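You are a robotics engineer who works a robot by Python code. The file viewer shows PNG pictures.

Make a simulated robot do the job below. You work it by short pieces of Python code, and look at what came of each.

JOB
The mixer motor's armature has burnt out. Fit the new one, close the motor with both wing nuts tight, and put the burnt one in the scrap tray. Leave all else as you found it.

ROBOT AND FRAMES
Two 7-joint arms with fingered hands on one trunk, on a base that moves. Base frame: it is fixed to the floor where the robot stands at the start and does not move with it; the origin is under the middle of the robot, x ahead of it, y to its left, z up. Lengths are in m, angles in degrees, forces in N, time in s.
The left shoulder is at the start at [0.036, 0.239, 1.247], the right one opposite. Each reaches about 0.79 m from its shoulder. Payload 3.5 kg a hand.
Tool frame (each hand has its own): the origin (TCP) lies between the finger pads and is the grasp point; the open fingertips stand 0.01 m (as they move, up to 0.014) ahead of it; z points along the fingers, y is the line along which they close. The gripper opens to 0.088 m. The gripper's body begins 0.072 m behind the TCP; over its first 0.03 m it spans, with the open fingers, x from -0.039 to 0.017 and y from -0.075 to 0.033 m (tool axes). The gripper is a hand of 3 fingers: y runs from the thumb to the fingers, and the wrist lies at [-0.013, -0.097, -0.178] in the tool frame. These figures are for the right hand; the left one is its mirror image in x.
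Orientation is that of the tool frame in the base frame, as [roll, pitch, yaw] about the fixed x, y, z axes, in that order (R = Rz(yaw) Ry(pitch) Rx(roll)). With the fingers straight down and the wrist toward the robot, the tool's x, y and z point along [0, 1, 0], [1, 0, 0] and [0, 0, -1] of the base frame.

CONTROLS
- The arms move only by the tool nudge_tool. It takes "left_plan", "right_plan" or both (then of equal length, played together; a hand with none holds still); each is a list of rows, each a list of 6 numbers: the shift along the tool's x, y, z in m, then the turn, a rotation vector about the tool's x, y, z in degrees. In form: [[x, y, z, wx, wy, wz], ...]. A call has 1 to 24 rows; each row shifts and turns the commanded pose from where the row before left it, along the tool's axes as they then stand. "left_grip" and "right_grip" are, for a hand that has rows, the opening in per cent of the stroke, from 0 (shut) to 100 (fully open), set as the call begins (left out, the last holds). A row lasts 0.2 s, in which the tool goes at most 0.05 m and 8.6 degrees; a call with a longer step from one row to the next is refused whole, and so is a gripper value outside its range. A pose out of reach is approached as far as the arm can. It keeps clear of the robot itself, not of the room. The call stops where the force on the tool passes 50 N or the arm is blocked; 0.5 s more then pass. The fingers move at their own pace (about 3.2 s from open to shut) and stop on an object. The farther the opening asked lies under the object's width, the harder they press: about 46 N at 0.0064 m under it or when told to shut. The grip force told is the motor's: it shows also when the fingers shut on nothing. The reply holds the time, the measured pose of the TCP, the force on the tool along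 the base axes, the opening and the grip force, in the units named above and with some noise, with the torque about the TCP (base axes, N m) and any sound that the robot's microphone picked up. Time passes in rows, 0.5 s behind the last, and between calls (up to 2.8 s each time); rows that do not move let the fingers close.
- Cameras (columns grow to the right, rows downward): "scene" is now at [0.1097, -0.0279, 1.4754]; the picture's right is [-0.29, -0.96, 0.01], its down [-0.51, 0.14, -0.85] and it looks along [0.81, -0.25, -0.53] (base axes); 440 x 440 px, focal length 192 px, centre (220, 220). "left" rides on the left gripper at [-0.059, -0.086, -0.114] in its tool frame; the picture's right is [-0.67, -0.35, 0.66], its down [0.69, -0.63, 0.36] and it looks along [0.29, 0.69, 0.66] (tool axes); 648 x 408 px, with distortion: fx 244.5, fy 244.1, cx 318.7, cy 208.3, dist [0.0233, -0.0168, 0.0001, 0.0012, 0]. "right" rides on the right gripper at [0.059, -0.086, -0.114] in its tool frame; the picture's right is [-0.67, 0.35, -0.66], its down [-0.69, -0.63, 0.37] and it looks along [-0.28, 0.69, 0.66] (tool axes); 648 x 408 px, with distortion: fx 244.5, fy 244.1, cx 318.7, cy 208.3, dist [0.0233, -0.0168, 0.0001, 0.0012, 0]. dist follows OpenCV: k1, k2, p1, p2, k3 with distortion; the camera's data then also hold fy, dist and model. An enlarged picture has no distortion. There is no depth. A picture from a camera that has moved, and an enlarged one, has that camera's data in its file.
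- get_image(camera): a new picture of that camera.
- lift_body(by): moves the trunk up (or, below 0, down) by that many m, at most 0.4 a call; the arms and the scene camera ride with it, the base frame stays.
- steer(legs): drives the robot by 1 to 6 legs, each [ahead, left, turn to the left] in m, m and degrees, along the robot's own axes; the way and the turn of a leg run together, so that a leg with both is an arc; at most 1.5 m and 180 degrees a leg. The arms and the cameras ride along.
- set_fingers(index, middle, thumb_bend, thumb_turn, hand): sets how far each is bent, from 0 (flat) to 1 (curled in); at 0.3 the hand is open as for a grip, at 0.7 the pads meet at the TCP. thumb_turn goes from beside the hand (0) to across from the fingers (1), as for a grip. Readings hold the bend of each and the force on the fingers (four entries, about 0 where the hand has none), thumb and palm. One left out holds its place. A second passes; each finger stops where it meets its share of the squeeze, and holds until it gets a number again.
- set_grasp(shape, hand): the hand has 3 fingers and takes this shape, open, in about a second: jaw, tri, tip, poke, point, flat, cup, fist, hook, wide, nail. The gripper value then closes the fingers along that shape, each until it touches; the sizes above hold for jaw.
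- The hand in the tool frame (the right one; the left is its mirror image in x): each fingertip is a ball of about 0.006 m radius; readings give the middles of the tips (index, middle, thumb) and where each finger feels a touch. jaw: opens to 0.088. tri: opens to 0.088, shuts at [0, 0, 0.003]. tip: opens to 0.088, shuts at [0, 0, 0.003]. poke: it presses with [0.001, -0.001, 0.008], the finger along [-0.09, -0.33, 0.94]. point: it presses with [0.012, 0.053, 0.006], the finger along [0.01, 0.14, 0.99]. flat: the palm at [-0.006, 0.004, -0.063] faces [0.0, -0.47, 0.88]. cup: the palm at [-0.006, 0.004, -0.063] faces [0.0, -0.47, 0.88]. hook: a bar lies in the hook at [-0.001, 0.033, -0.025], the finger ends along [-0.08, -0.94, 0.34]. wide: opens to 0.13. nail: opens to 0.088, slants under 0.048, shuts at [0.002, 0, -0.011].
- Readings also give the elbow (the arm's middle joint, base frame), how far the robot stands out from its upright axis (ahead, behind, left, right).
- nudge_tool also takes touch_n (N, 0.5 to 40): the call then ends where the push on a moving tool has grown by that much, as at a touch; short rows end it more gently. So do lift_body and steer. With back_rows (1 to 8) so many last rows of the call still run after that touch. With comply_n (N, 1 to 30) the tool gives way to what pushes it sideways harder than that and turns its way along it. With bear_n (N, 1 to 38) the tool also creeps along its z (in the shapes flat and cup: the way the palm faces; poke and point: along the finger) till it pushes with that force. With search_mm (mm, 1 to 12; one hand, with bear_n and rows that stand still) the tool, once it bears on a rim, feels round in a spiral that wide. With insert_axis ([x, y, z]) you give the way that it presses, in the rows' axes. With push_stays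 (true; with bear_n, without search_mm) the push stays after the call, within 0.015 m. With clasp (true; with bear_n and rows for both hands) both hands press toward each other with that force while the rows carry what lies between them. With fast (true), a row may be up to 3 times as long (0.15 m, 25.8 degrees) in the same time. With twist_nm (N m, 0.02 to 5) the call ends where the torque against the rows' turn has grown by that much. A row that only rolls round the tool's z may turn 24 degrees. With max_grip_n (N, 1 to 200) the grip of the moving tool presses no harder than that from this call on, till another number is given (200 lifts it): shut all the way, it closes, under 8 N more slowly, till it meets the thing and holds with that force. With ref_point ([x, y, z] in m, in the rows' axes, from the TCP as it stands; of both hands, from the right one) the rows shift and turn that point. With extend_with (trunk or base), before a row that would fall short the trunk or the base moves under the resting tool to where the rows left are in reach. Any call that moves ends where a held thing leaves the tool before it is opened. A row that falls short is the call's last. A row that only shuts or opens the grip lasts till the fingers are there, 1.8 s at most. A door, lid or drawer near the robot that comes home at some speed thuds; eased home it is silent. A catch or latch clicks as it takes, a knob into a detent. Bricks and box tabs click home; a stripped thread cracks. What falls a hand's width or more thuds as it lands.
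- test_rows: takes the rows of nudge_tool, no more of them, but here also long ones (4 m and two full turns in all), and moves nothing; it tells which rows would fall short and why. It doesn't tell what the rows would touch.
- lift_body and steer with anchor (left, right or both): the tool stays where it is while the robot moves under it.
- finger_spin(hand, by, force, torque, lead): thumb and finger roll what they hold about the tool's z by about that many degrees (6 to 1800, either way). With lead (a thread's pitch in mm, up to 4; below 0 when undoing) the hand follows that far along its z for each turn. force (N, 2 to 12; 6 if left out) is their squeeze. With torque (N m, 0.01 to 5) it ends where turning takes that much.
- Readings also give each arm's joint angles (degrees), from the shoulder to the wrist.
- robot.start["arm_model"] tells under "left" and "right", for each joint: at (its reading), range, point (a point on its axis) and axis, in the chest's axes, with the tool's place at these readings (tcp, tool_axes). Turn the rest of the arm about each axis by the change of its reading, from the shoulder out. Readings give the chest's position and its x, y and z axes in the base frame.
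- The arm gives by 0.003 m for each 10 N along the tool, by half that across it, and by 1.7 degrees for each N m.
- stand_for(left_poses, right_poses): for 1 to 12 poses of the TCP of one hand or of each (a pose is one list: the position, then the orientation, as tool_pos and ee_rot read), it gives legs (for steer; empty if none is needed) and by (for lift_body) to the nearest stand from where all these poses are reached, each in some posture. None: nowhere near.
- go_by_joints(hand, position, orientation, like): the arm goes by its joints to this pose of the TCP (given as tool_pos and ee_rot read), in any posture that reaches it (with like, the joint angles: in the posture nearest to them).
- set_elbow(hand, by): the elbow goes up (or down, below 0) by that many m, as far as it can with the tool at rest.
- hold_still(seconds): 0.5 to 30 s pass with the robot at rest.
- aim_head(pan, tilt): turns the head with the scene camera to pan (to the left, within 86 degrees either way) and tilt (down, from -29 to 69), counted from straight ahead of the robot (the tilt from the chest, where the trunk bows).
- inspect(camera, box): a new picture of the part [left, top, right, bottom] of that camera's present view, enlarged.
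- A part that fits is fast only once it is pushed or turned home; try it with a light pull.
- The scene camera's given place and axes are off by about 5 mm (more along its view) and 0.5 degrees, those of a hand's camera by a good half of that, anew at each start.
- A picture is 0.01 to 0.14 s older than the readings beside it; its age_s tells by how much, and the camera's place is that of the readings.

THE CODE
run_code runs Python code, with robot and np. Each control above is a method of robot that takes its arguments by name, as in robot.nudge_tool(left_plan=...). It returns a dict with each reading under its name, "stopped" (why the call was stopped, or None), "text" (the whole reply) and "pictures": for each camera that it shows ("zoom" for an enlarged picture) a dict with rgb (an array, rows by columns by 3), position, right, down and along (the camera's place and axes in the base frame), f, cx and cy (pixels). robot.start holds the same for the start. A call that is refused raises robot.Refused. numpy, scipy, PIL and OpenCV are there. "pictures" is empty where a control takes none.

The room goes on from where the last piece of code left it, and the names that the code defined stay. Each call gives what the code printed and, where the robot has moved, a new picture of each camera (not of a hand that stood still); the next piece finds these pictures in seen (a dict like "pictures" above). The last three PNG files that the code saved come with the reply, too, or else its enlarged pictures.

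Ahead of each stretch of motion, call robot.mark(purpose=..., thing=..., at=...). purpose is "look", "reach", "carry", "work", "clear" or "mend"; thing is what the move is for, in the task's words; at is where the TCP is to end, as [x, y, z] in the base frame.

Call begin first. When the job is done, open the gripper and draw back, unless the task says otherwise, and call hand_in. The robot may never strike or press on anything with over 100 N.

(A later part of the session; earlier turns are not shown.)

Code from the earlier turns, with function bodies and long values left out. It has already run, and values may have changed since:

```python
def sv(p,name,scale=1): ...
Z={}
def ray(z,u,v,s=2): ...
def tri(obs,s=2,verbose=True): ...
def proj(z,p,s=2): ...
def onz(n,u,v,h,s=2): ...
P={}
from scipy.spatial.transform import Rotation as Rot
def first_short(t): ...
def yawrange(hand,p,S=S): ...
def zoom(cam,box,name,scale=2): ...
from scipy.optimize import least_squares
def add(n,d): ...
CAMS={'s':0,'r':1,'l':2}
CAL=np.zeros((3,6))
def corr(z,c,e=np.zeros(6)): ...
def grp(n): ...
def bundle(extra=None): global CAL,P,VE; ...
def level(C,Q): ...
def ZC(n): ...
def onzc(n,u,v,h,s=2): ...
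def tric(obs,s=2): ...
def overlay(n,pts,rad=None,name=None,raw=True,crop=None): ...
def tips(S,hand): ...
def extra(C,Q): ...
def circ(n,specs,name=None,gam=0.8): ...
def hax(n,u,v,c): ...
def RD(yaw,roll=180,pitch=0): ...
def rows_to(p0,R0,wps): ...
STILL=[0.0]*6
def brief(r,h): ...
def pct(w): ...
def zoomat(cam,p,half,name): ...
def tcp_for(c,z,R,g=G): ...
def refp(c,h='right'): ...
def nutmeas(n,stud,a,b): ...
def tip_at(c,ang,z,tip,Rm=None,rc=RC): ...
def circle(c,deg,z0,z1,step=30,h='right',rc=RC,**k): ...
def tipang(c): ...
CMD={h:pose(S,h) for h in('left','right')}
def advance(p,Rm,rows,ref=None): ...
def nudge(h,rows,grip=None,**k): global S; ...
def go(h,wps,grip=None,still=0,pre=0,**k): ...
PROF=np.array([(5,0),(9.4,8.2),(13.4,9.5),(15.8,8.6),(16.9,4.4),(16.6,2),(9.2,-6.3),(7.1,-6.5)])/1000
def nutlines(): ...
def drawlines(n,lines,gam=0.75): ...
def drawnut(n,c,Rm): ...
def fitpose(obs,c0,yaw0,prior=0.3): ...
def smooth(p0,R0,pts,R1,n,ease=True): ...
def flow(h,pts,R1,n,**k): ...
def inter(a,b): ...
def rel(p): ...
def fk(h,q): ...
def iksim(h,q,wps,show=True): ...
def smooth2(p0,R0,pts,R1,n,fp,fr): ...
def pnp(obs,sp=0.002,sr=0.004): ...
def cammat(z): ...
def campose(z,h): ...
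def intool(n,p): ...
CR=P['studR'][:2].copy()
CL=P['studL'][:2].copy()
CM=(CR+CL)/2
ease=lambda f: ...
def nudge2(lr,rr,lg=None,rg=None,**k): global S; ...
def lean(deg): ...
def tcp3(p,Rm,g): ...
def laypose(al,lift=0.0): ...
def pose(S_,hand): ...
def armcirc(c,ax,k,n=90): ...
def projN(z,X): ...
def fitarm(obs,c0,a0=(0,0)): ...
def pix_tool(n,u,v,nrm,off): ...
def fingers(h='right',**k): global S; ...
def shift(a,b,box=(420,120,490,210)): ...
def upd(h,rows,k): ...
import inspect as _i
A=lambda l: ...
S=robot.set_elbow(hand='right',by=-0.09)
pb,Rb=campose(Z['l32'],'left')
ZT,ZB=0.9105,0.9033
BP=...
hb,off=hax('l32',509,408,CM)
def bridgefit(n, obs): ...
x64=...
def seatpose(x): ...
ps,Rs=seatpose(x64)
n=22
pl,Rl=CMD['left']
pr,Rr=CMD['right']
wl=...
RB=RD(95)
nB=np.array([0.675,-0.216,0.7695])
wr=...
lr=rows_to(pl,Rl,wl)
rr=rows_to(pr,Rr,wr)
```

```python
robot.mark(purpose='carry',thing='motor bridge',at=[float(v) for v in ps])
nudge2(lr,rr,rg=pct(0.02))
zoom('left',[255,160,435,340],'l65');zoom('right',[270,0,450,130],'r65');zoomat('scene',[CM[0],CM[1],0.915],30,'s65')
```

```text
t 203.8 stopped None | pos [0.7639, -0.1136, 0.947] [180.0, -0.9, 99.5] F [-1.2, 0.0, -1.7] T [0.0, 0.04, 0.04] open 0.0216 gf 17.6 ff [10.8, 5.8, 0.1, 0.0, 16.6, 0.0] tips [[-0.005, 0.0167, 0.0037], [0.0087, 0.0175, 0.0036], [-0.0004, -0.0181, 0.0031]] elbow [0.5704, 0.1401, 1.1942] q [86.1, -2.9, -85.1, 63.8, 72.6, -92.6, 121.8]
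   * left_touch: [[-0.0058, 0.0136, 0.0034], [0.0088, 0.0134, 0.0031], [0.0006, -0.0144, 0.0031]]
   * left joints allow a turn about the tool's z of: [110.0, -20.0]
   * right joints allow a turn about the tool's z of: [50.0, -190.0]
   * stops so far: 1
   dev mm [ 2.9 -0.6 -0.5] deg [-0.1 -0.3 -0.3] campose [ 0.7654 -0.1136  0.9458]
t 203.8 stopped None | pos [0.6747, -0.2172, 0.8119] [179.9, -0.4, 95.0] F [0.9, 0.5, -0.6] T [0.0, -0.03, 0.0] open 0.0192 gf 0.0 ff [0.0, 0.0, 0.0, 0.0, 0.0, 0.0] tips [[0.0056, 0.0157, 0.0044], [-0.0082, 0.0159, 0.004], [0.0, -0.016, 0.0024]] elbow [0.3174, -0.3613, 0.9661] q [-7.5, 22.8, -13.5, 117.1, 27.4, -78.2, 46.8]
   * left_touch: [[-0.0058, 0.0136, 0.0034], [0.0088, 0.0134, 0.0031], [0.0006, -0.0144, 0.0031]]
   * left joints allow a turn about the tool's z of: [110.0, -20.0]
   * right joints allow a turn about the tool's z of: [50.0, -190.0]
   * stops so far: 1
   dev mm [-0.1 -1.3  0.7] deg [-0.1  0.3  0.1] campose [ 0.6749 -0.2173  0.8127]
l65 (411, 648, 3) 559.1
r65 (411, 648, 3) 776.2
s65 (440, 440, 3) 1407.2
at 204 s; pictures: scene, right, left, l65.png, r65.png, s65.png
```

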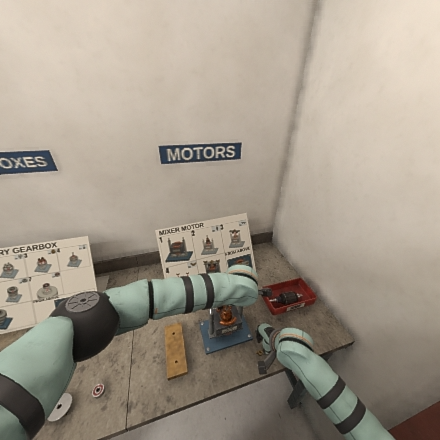

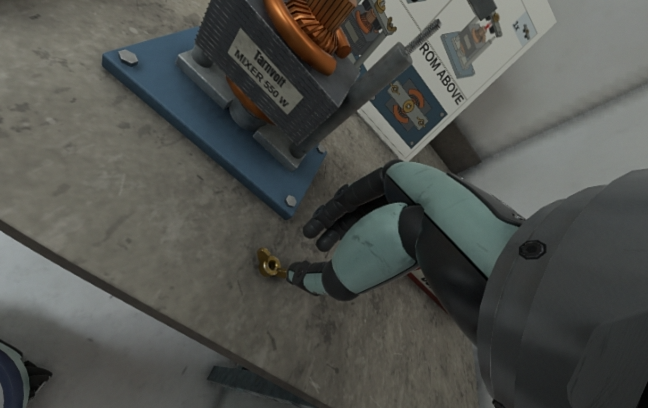

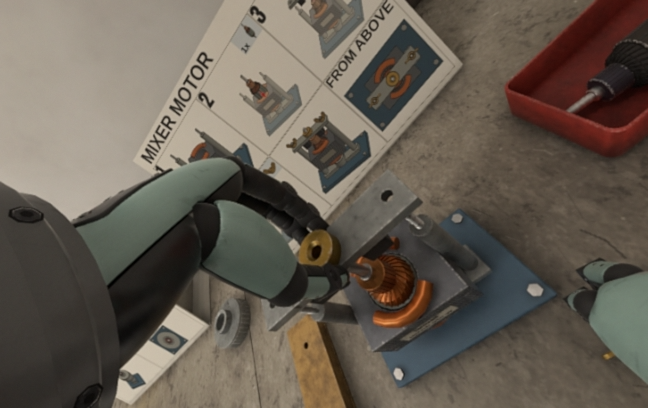

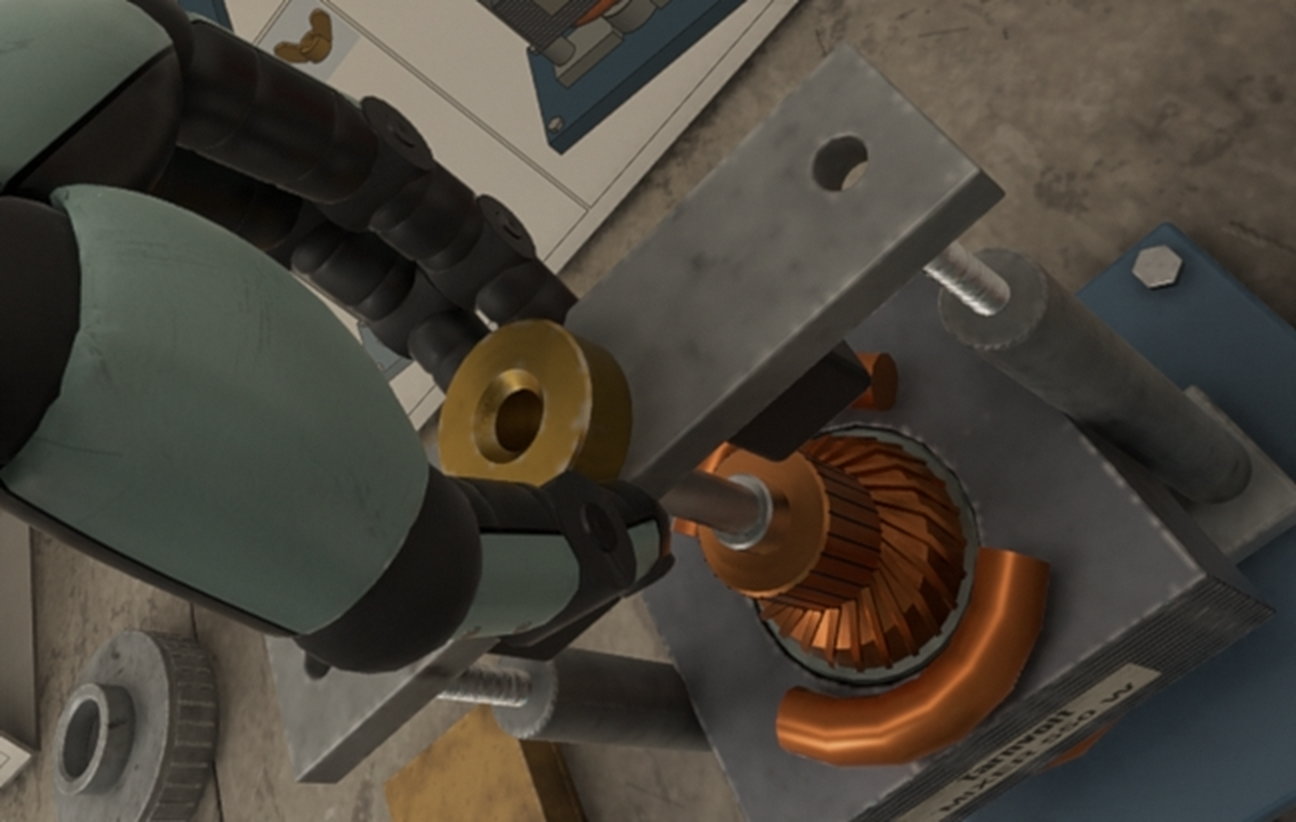

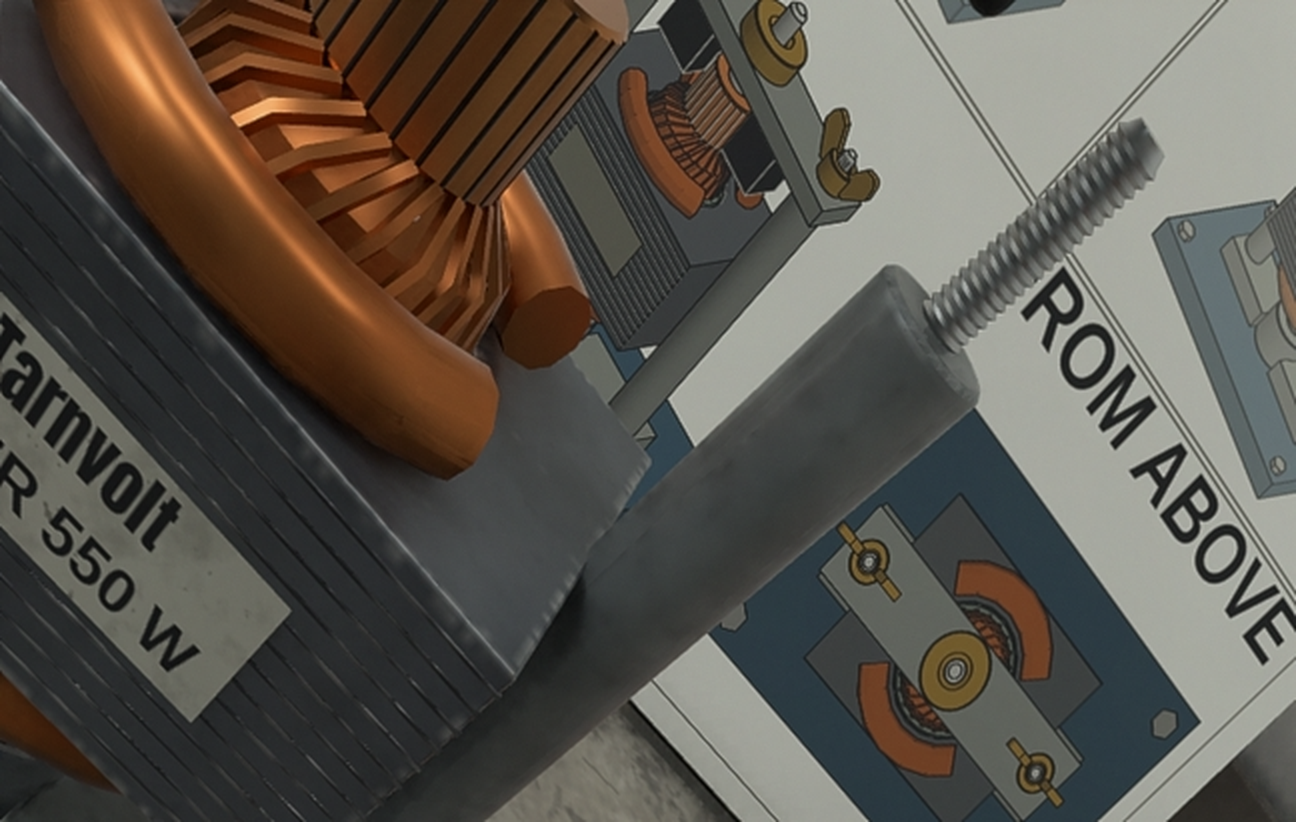

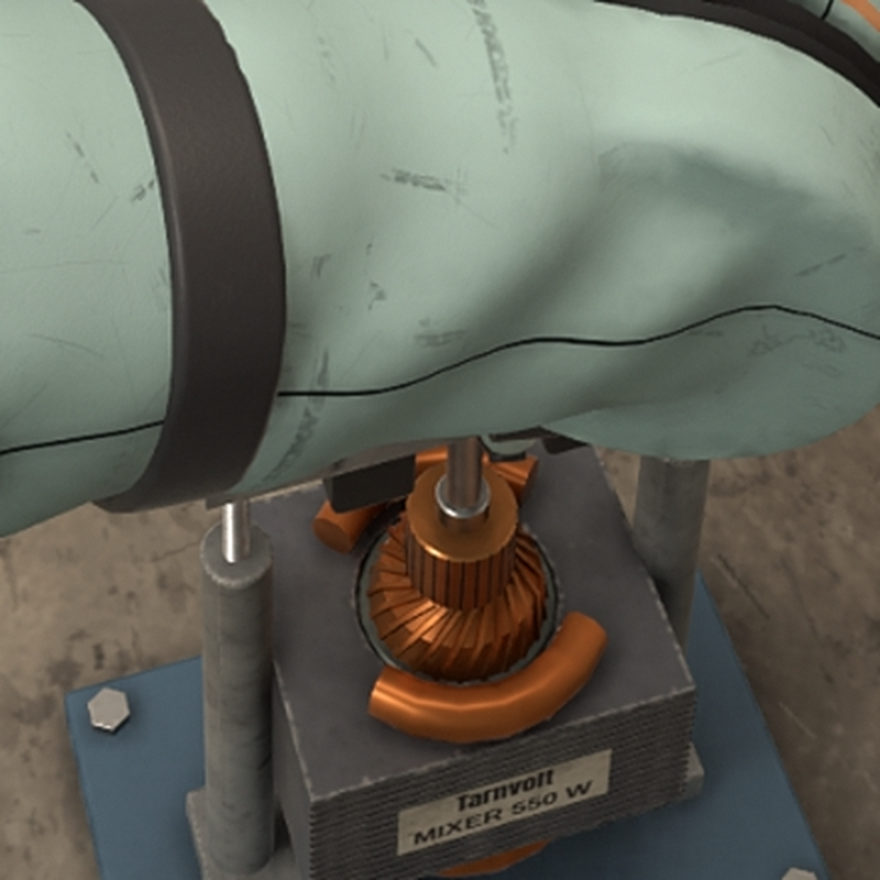

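```python
zoom('left',[360,200,560,400],'l66')
print(pnp([('boltBR','l65',(1155,266)),('statFR','l65',(1207,573)),(np.array([CR[0],CR[1],ZB]),'l65',(994,299)),(np.array([CM[0],CM[1],0.902]),'l65',(738,512)),(np.array([CL[0],CL[1],ZB]),'l65',(523,689))]))
circ('l65',[(CR,ZB,0.0088),(CL,ZB,0.0088),(CM,0.902,0.0058),(CM,0.8625,0.024),(CR,ZB,0.003),(CL,ZB,0.003),(CM,0.896,0.0122)])
x65=bridgefit('l65',{'BRt':(848,41),'FRt':(980,170),'FRb':(1005,193),'FLt':(299,779),'FLb':(336,782),'hole':(840,163),'bush':(514,413),'brush':(871,379)})
for k in('boltBR','statFR'):print(k,proj(ZC('l32'),P[k]),proj(ZC('l65'),P[k]))
```

```text
l66 (411, 648, 3) 499.7
[-0.0023 -0.0017 -0.0024 -0.0026  0.0032  0.0027]
bridge shift in tool mm [-0.41 -0.89  0.13] deg [-0.49 -0.4   0.31] res [-1.2 -0.1  0.5  0.  -0.4  0.4  0.1  0.7  0.  -0.7  0.7 -0.2 -0.  -0.8
  0.3  0.7]
boltBR [1085.3921  203.9515] [1155.2574  266.5393]
statFR [1114.0056  503.1113] [1207.9708  575.0359]
at 204 s; pictures: l66.png, c_l65.png
```

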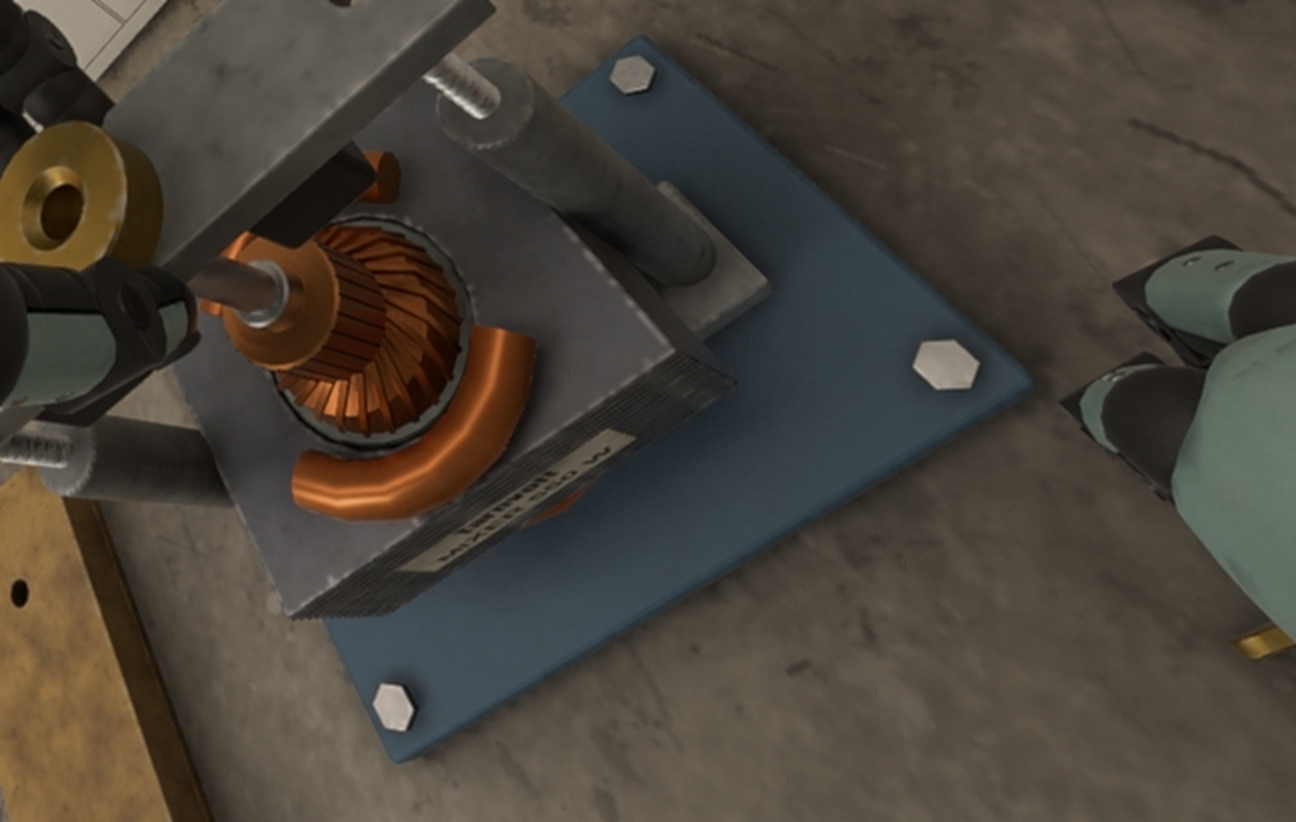

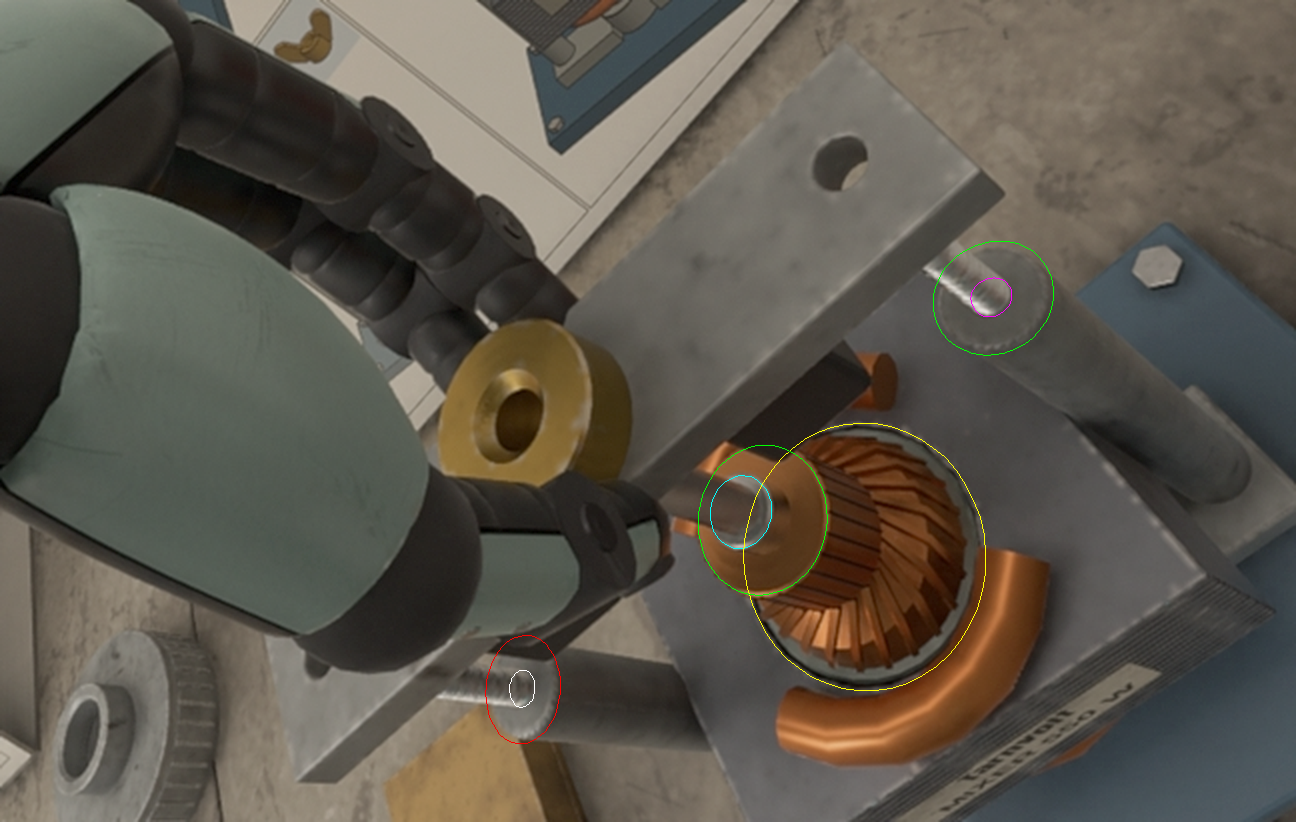

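```python
print(Z['l65']['position'],Z['l66']['position'])
print(pnp([('boltBR','l65',(1155,266)),('statFR','l65',(1207,573)),(np.array([CR[0],CR[1],ZB]),'l65',(992,298)),(np.array([CM[0],CM[1],0.902]),'l65',(739,512)),(np.array([CL[0],CL[1],ZB]),'l65',(522,688)),('boltFR','l66',(945,364)),('boltFL','l66',(392,707)),('statFL','l66',(290,615))]))
def toolw(n):
    o=np.array([CM[0],CM[1],ZT]);O=intool(n,o);M=np.array([intool(n,o+e)-O for e in np.eye(3)]);return o-M@O,M
pw,Rw=toolw('l65');print(pw,Rot.from_matrix(Rw).as_euler('xyz',degrees=True))
ps,Rs=seatpose(x65);print(ps,Rot.from_matrix(Rs).as_euler('xyz',degrees=True))
Rx=Rot.from_rotvec(x65[3:]).as_matrix()
for k,c in (('M',BP['bush'][:2]),('R',BP['hole'][:2]),('L',2*BP['bush'][:2]-BP['hole'][:2])):
    w=pw+Rw@(Rx@intool('l32',[c[0],c[1],ZB])+x65[:3]);print(k,w,w[:2]-{'M':CM,'R':CR,'L':CL}[k])
print(CMD['left'])
print(np.degrees(np.arctan2(*(BP['FLt']-BP['FRt'])[1::-1])))
```

```text
[ 0.6893 -0.1878  1.0592] [ 0.6893 -0.1878  1.0592]
[-0.0018 -0.0012 -0.0024 -0.0008  0.0009  0.0019]
[ 0.765  -0.114   0.9489] [-179.8938   -0.964    99.4246]
[ 0.7629 -0.1128  0.91  ] [-179.4785   -0.4766   98.7046]
M [ 0.7629 -0.1134  0.9422] [ 0.0023 -0.0012]
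R [ 0.7701 -0.1645  0.9418] [ 0.0017 -0.0009]
L [ 0.7558 -0.0622  0.9427] [ 0.0029 -0.0015]
(array([ 0.7636, -0.1132,  0.9461]), array([[-0.162 ,  0.9868, -0.0041],
       [ 0.9866,  0.162 ,  0.0187],
       [ 0.0191, -0.001 , -0.9998]]))
98.66627011543468
at 204 s; pictures: none, as the robot has not moved
```

```python
p,Rm=CMD['left']
d=(ps-pw)*[0.85,0.85,0];Rn=Rm@Rot.from_rotvec(0.8*Rot.from_matrix(Rw.T@Rs).as_rotvec()).as_matrix()
go('left',[(p+d+[0,0,-0.007],Rn,2),(p+d+[0,0,-0.034],Rn,9),(p+d+[0,0,-0.043],Rn,5)],touch_n=6)
zoom('left',[255,160,435,340],'l67');zoom('right',[290,0,470,130],'r67');zoomat('scene',[CM[0],CM[1],0.90],30,'s67')
```

```text
t 207.6 stopped stopped in row 16 (left hand): the force on the tool changed by as much as was asked; the commanded pose now lies on the row's line, as far along as the tool got | pos [0.7609, -0.1117, 0.91] [-179.2, -0.6, 99.0] F [-0.1, -0.8, 1.5] T [0.02, 0.0, -0.01] open 0.0215 gf 18.0 ff [11.1, 5.6, 0.0, 0.0, 17.0, 0.1] tips [[-0.005, 0.0167, 0.0037], [0.0087, 0.0175, 0.0036], [-0.0004, -0.0181, 0.0031]] elbow [0.566, 0.14, 1.1776] q [83.0, -4.6, -88.3, 60.2, 69.2, -87.0, 120.1]
   * left_touch: [[-0.005, 0.0132, 0.003], [0.0093, 0.0137, 0.0031], [-0.0001, -0.0146, 0.0033]]
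   * left joints allow a turn about the tool's z of: [60.0, -20.0]
   * stops so far: 1
   * stopped in row 16 (left hand): the force on the tool changed by as much as was asked; the commanded pose now lies on the row's line, as far along as the tool got
   dev mm [ 0.2 -0.5  7. ] deg [ 0.4  0.1 -0.3] campose [ 0.762  -0.1128  0.9101]
l67 (411, 648, 3) 559.1
r67 (411, 648, 3) 775.2
s67 (440, 440, 3) 1407.2
at 208 s; pictures: scene, left, l67.png, r67.png, s67.png
```

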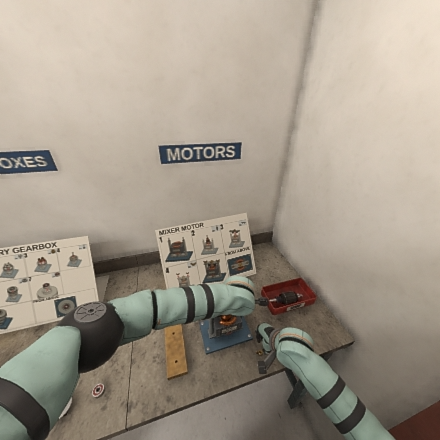

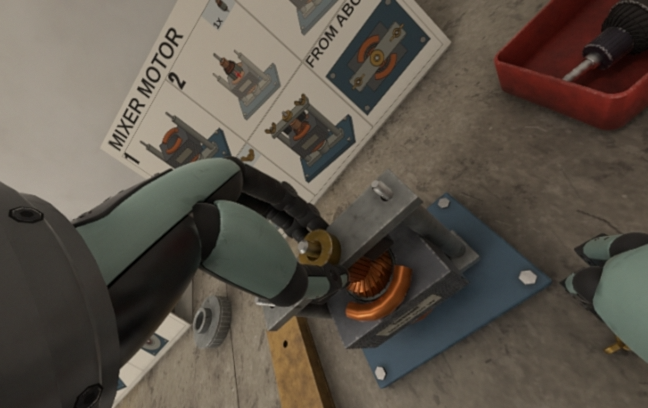

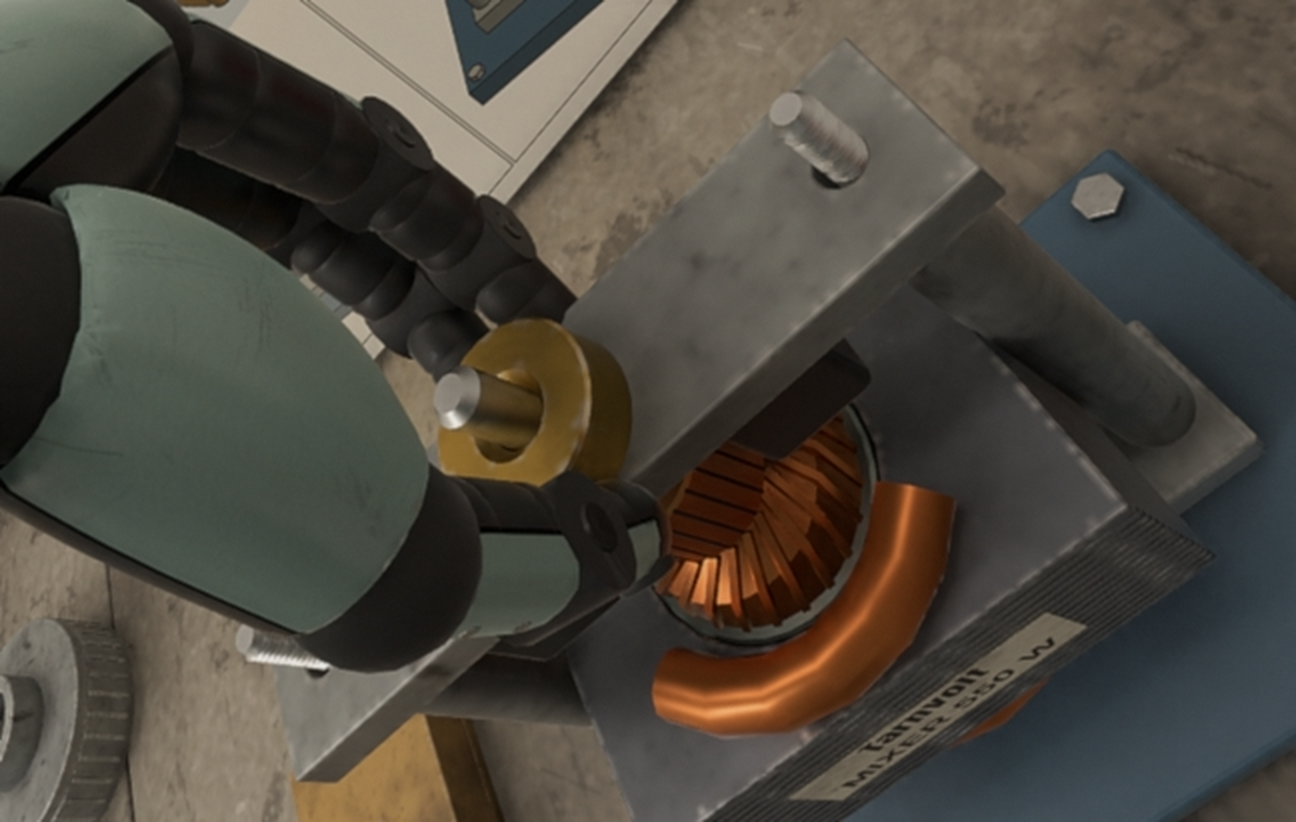

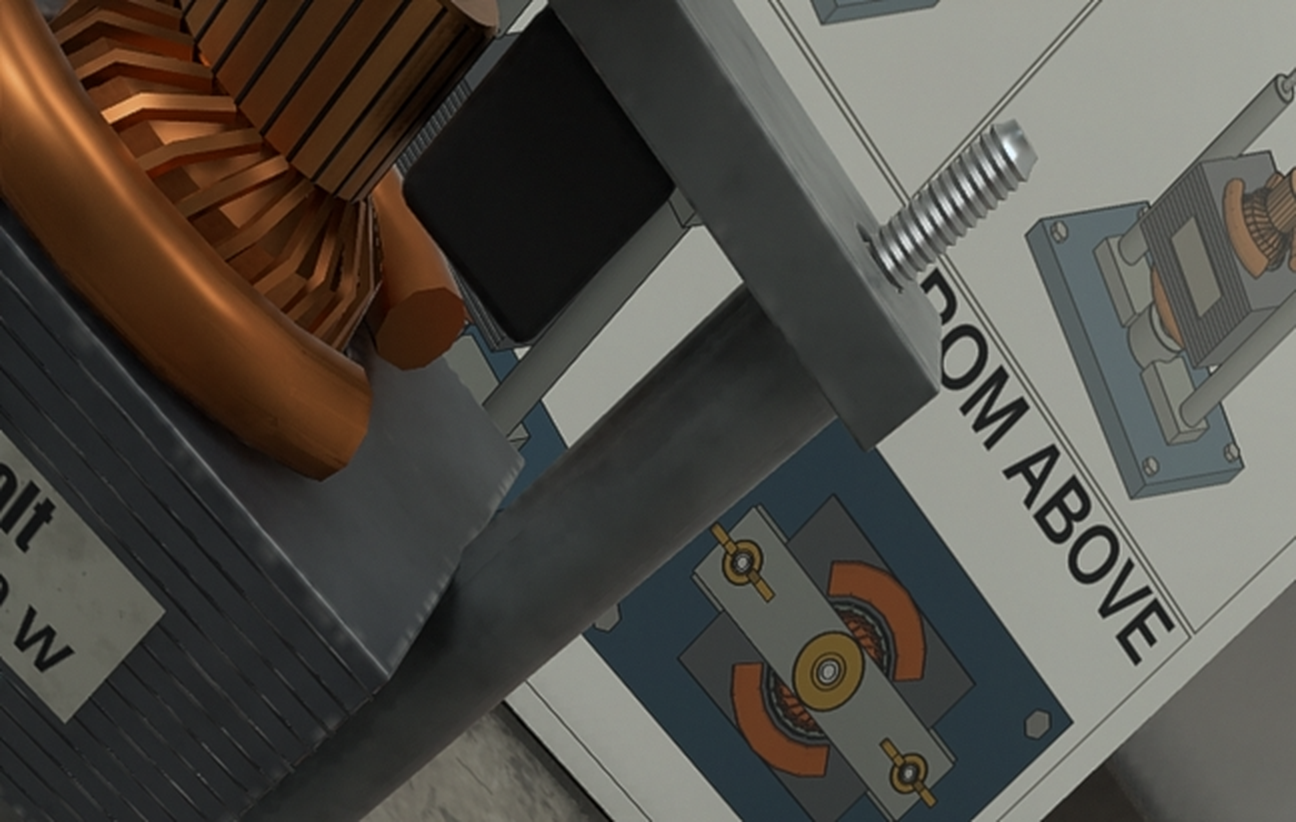

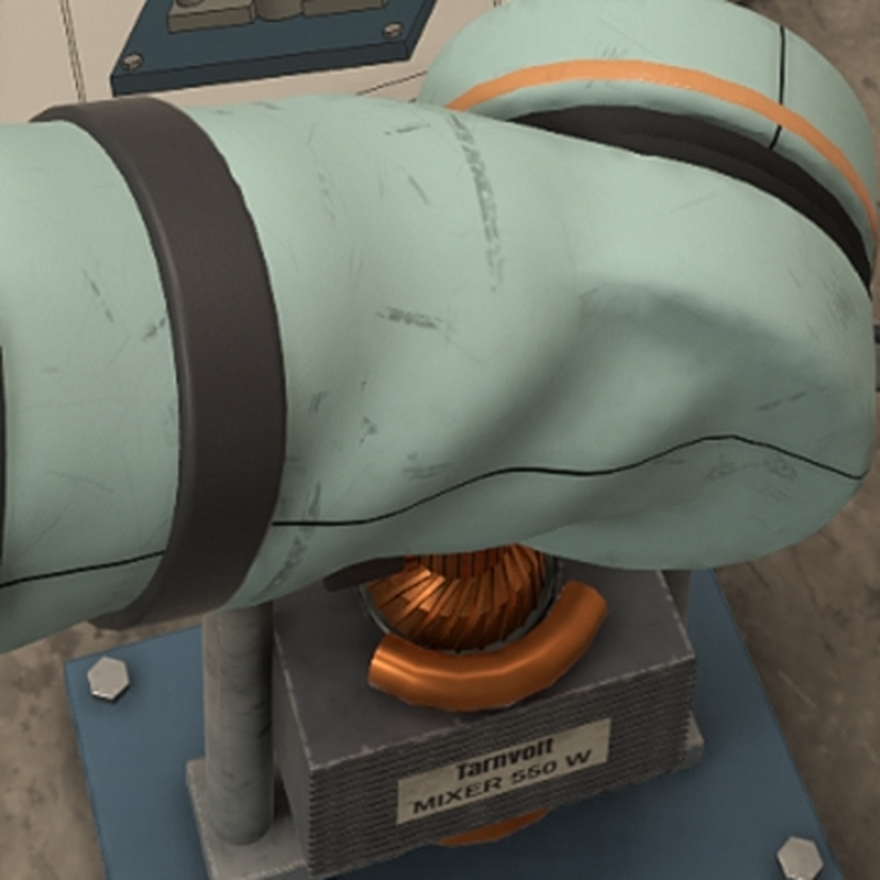

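```python
zoomat('right',nB,32,'r68');zoomat('left',nB,25,'l68')
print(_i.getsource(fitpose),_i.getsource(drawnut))
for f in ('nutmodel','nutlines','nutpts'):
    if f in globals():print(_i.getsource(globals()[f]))
```

```text
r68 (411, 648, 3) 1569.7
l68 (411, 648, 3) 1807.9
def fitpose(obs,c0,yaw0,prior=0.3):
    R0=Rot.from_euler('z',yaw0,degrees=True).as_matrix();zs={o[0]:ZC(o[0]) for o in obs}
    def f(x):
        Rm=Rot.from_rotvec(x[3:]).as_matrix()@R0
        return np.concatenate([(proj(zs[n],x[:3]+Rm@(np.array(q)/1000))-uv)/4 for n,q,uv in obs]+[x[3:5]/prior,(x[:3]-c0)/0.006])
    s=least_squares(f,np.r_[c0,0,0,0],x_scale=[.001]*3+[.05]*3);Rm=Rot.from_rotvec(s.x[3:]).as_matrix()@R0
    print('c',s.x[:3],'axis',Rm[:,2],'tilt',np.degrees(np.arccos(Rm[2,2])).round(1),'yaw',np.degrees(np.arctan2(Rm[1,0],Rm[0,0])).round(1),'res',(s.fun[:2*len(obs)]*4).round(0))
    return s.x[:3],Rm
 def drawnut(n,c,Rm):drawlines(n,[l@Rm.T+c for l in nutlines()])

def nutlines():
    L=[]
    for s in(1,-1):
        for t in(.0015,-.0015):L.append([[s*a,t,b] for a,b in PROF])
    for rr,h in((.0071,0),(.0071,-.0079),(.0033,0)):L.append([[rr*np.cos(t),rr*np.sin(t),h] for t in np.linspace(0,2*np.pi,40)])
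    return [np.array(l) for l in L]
at 208 s; pictures: r68.png, l68.png
```

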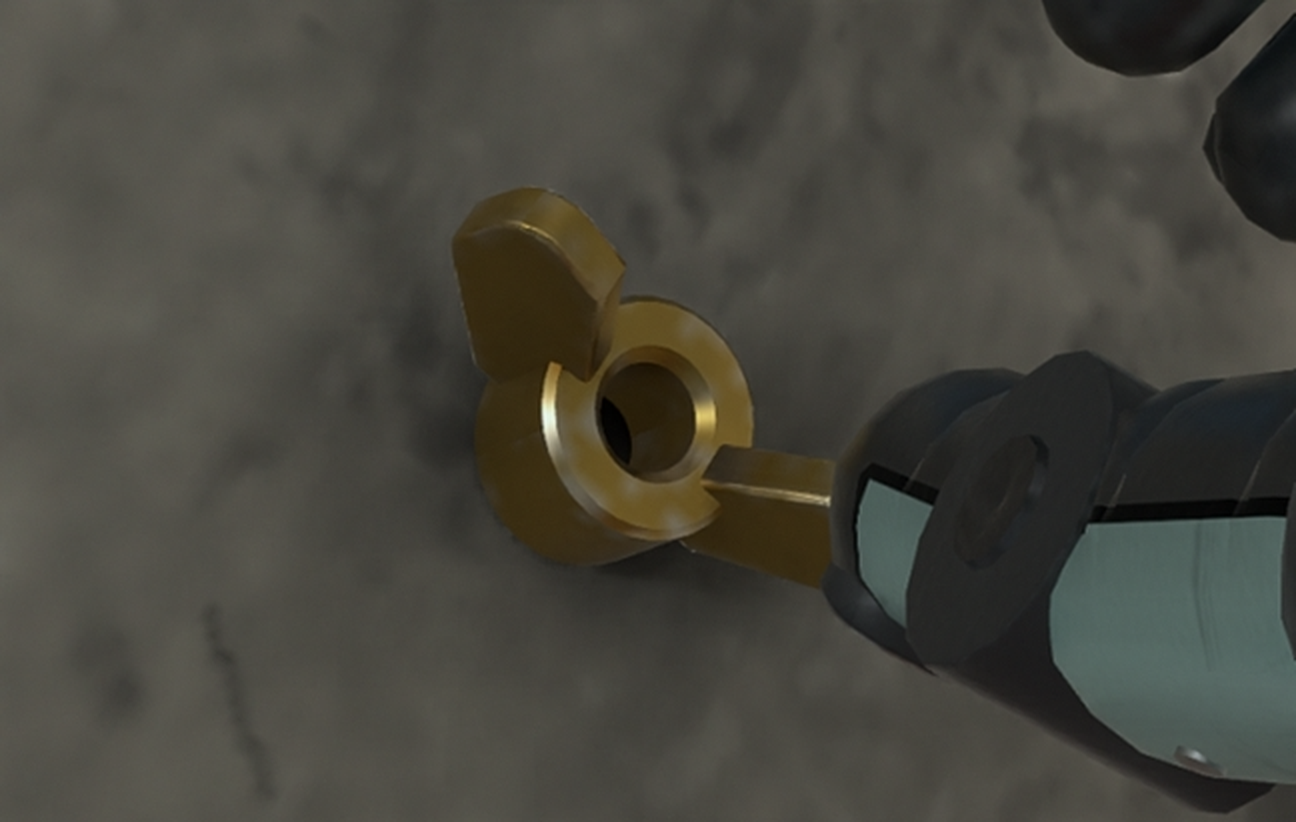

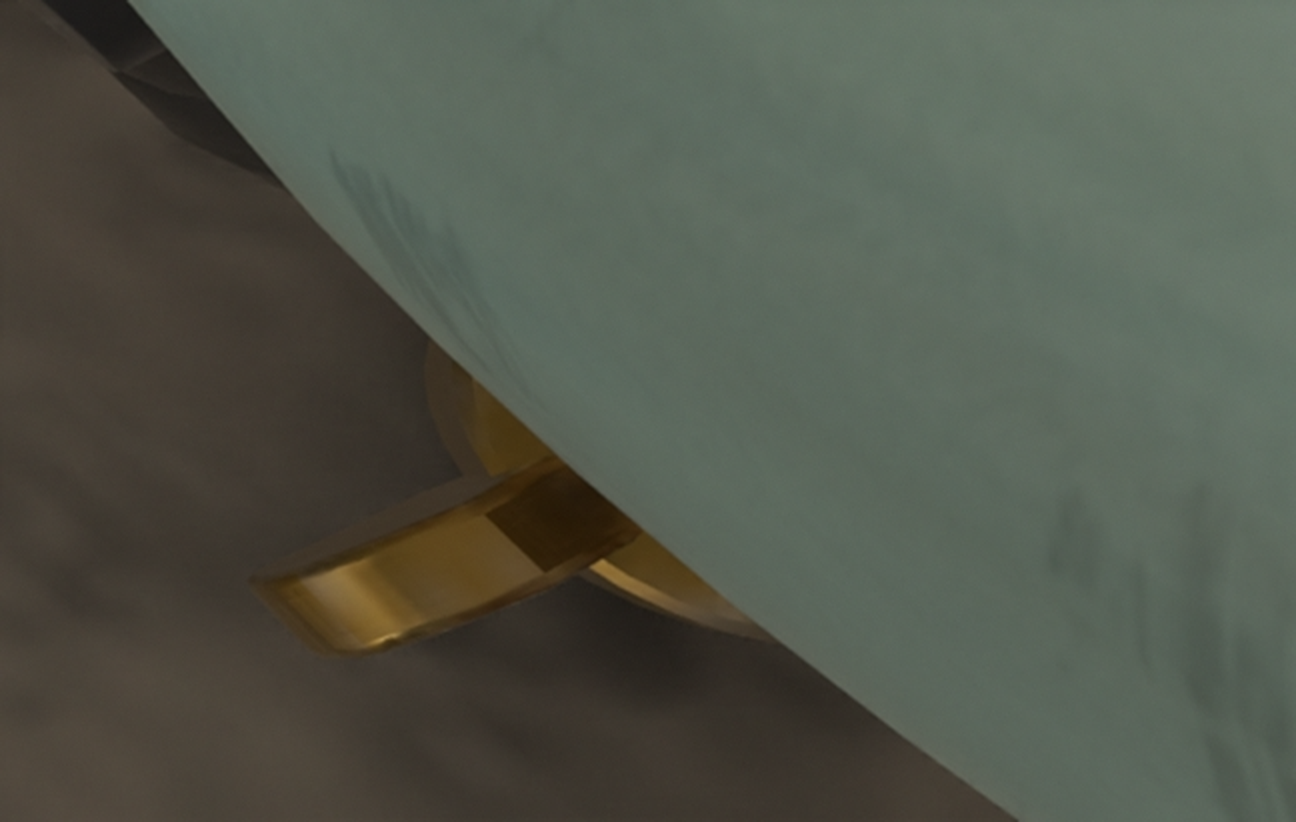

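```python
print(PROF)
for zz in (0.7685,0.7695,0.7705):print(onzc('r68',656,414,zz))
d=onzc('r68',594,363,0.7695)-onzc('r68',712,465,0.7695);print(np.degrees(np.arctan2(d[1],d[0])),np.linalg.norm(d))
cB=onzc('r68',656,414,0.7695)
drawnut('r68',cB,Rot.from_euler('z',95,degrees=True).as_matrix())
print(CMD['right'],pose(S,'right'))
```

```text
[[ 0.005   0.    ]
 [ 0.0094  0.0082]
 [ 0.0134  0.0095]
 [ 0.0158  0.0086]
 [ 0.0169  0.0044]
 [ 0.0166  0.002 ]
 [ 0.0092 -0.0063]
 [ 0.0071 -0.0065]]
[ 0.6754 -0.217   0.7685]
[ 0.6748 -0.2166  0.7695]
[ 0.6742 -0.2163  0.7705]
94.22192768744826 0.009702608360870706
(array([ 0.675 , -0.2165,  0.8123]), array([[-0.0863,  0.9963,  0.0008],
       [ 0.9963,  0.0863,  0.0022],
       [ 0.0021,  0.001 , -1.    ]])) (array([ 0.6749, -0.2174,  0.8127]), array([[-0.0852,  0.9964,  0.002 ],
       [ 0.9964,  0.0852,  0.0054],
       [ 0.0052,  0.0025, -1.    ]]))
at 208 s; pictures: n_r68.png
```

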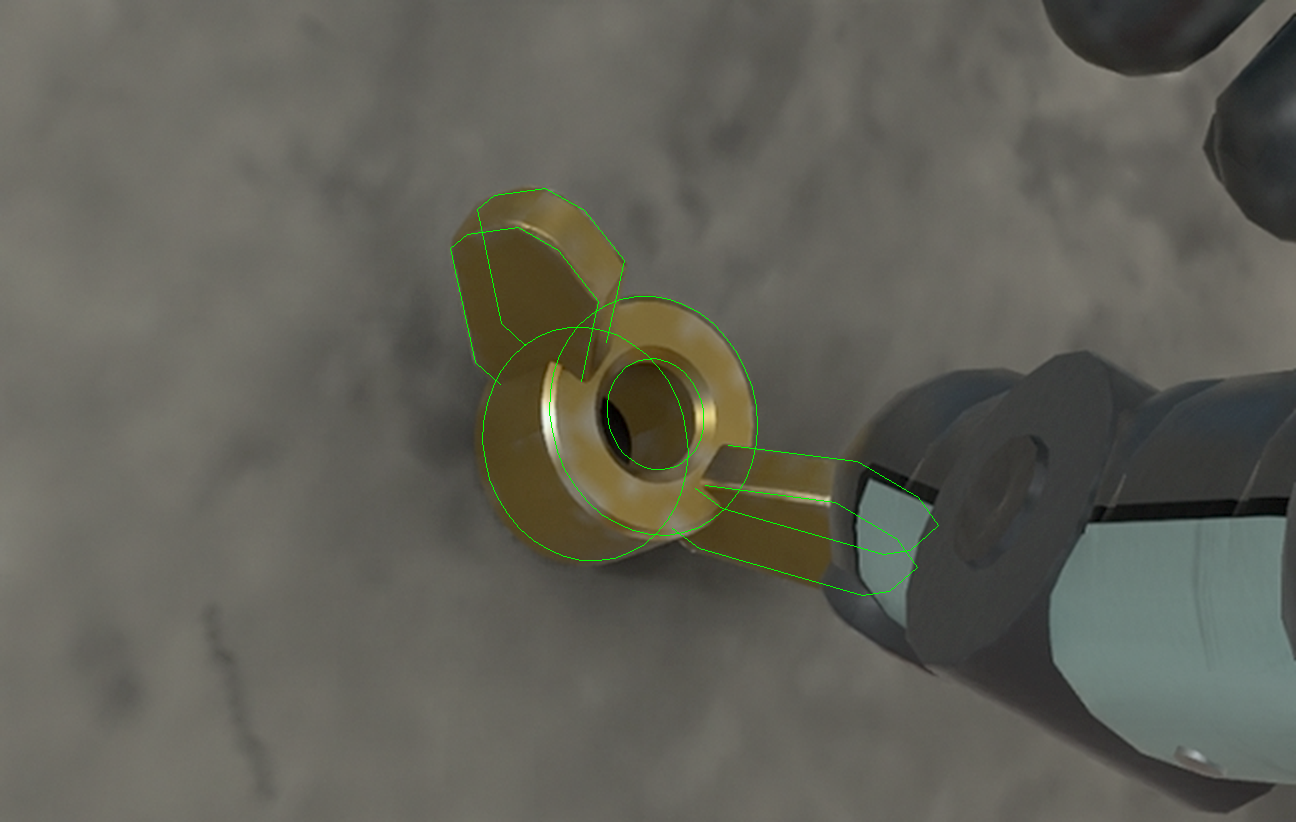

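```python
pl,Rl=CMD['left'];pr,Rr=CMD['right']
PL=np.array([0.739,0.241,0.999]);RL=RD(55.4)
n=20
wl=smooth2(pl,Rl,[pl+[0,0,0.045],pl+[0,0,0.075],[0.75,0.05,1.0],PL],RL,n,lambda f:ease(f),lambda f:ease(np.clip((f-0.2)/0.8,0,1)))
gB=tcp3([cB[0],cB[1],0.775],RB,np.array([0,0.0005,0]))
wr=smooth2(pr,Rr,[gB],RB,n,lambda f:ease(np.clip((f-0.5)/0.5,0,1)),lambda f:f)
lr=[STILL]*3+rows_to(pl,Rl,wl);rr=[STILL]*3+rows_to(pr,Rr,wr)
print([w[0].round(3) for w in wl[:7]])
robot.mark(purpose='clear',thing='motor bridge',at=[float(v) for v in PL])
nudge2(lr,rr,lg=pct(0.04))
zoomat('right',cB,36,'r69');zoomat('scene',[CM[0],CM[1],0.905],30,'s69');zoomat('left',[CM[0],CM[1],0.915],45,'l69')
```

```text
[array([ 0.762, -0.113,  0.922]), array([ 0.762, -0.113,  0.937]), array([ 0.762, -0.113,  0.954]), array([ 0.762, -0.112,  0.974]), array([ 0.76 , -0.093,  0.983]), array([ 0.759, -0.07 ,  0.988]), array([ 0.757, -0.046,  0.991])]
t 214.4 stopped None | pos [0.7371, 0.2409, 0.9976] [179.5, -0.3, 55.2] F [0.6, -1.1, -0.5] T [0.0, 0.03, 0.01] open 0.0392 gf 0.2 ff [0.0, 0.1, 0.0, 0.0, 0.1, 0.1] tips [[-0.0047, 0.0259, 0.0034], [0.01, 0.0262, 0.0033], [-0.0006, -0.0264, 0.0026]] elbow [0.4514, 0.4815, 1.2595] q [72.8, 70.1, -80.9, 107.6, 86.7, -42.5, 28.1]
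   * left joints allow a turn about the tool's z of: [120.0, -100.0]
   * right joints allow a turn about the tool's z of: [50.0, -290.0]
   * stops so far: 1
   dev mm [ 0.4 -2.  -3.4] deg [-0.4  0.3  0.3] campose [0.7394 0.239  0.9956]
t 214.4 stopped None | pos [0.6724, -0.2158, 0.7751] [179.9, -0.3, 95.0] F [-1.0, -0.3, 0.3] T [0.03, -0.01, 0.01] open 0.0192 gf 0.0 ff [0.1, 0.0, 0.0, 0.0, 0.0, 0.0] tips [[0.0056, 0.0157, 0.0044], [-0.0082, 0.0159, 0.004], [0.0, -0.016, 0.0024]] elbow [0.3181, -0.3608, 0.9665] q [-8.0, 22.6, -15.4, 110.5, 22.8, -69.4, 45.0]
   * left joints allow a turn about the tool's z of: [120.0, -100.0]
   * right joints allow a turn about the tool's z of: [50.0, -290.0]
   * stops so far: 1
   dev mm [ 0.1 -0.1  0.7] deg [-0.1  0.2  0.2] campose [ 0.6745 -0.2168  0.7757]
r69 (411, 648, 3) 1395.5
s69 (440, 440, 3) 1407.2
l69 (411, 648, 3) 1757.9
at 214 s; pictures: scene, right, left, r69.png, s69.png, l69.png
```

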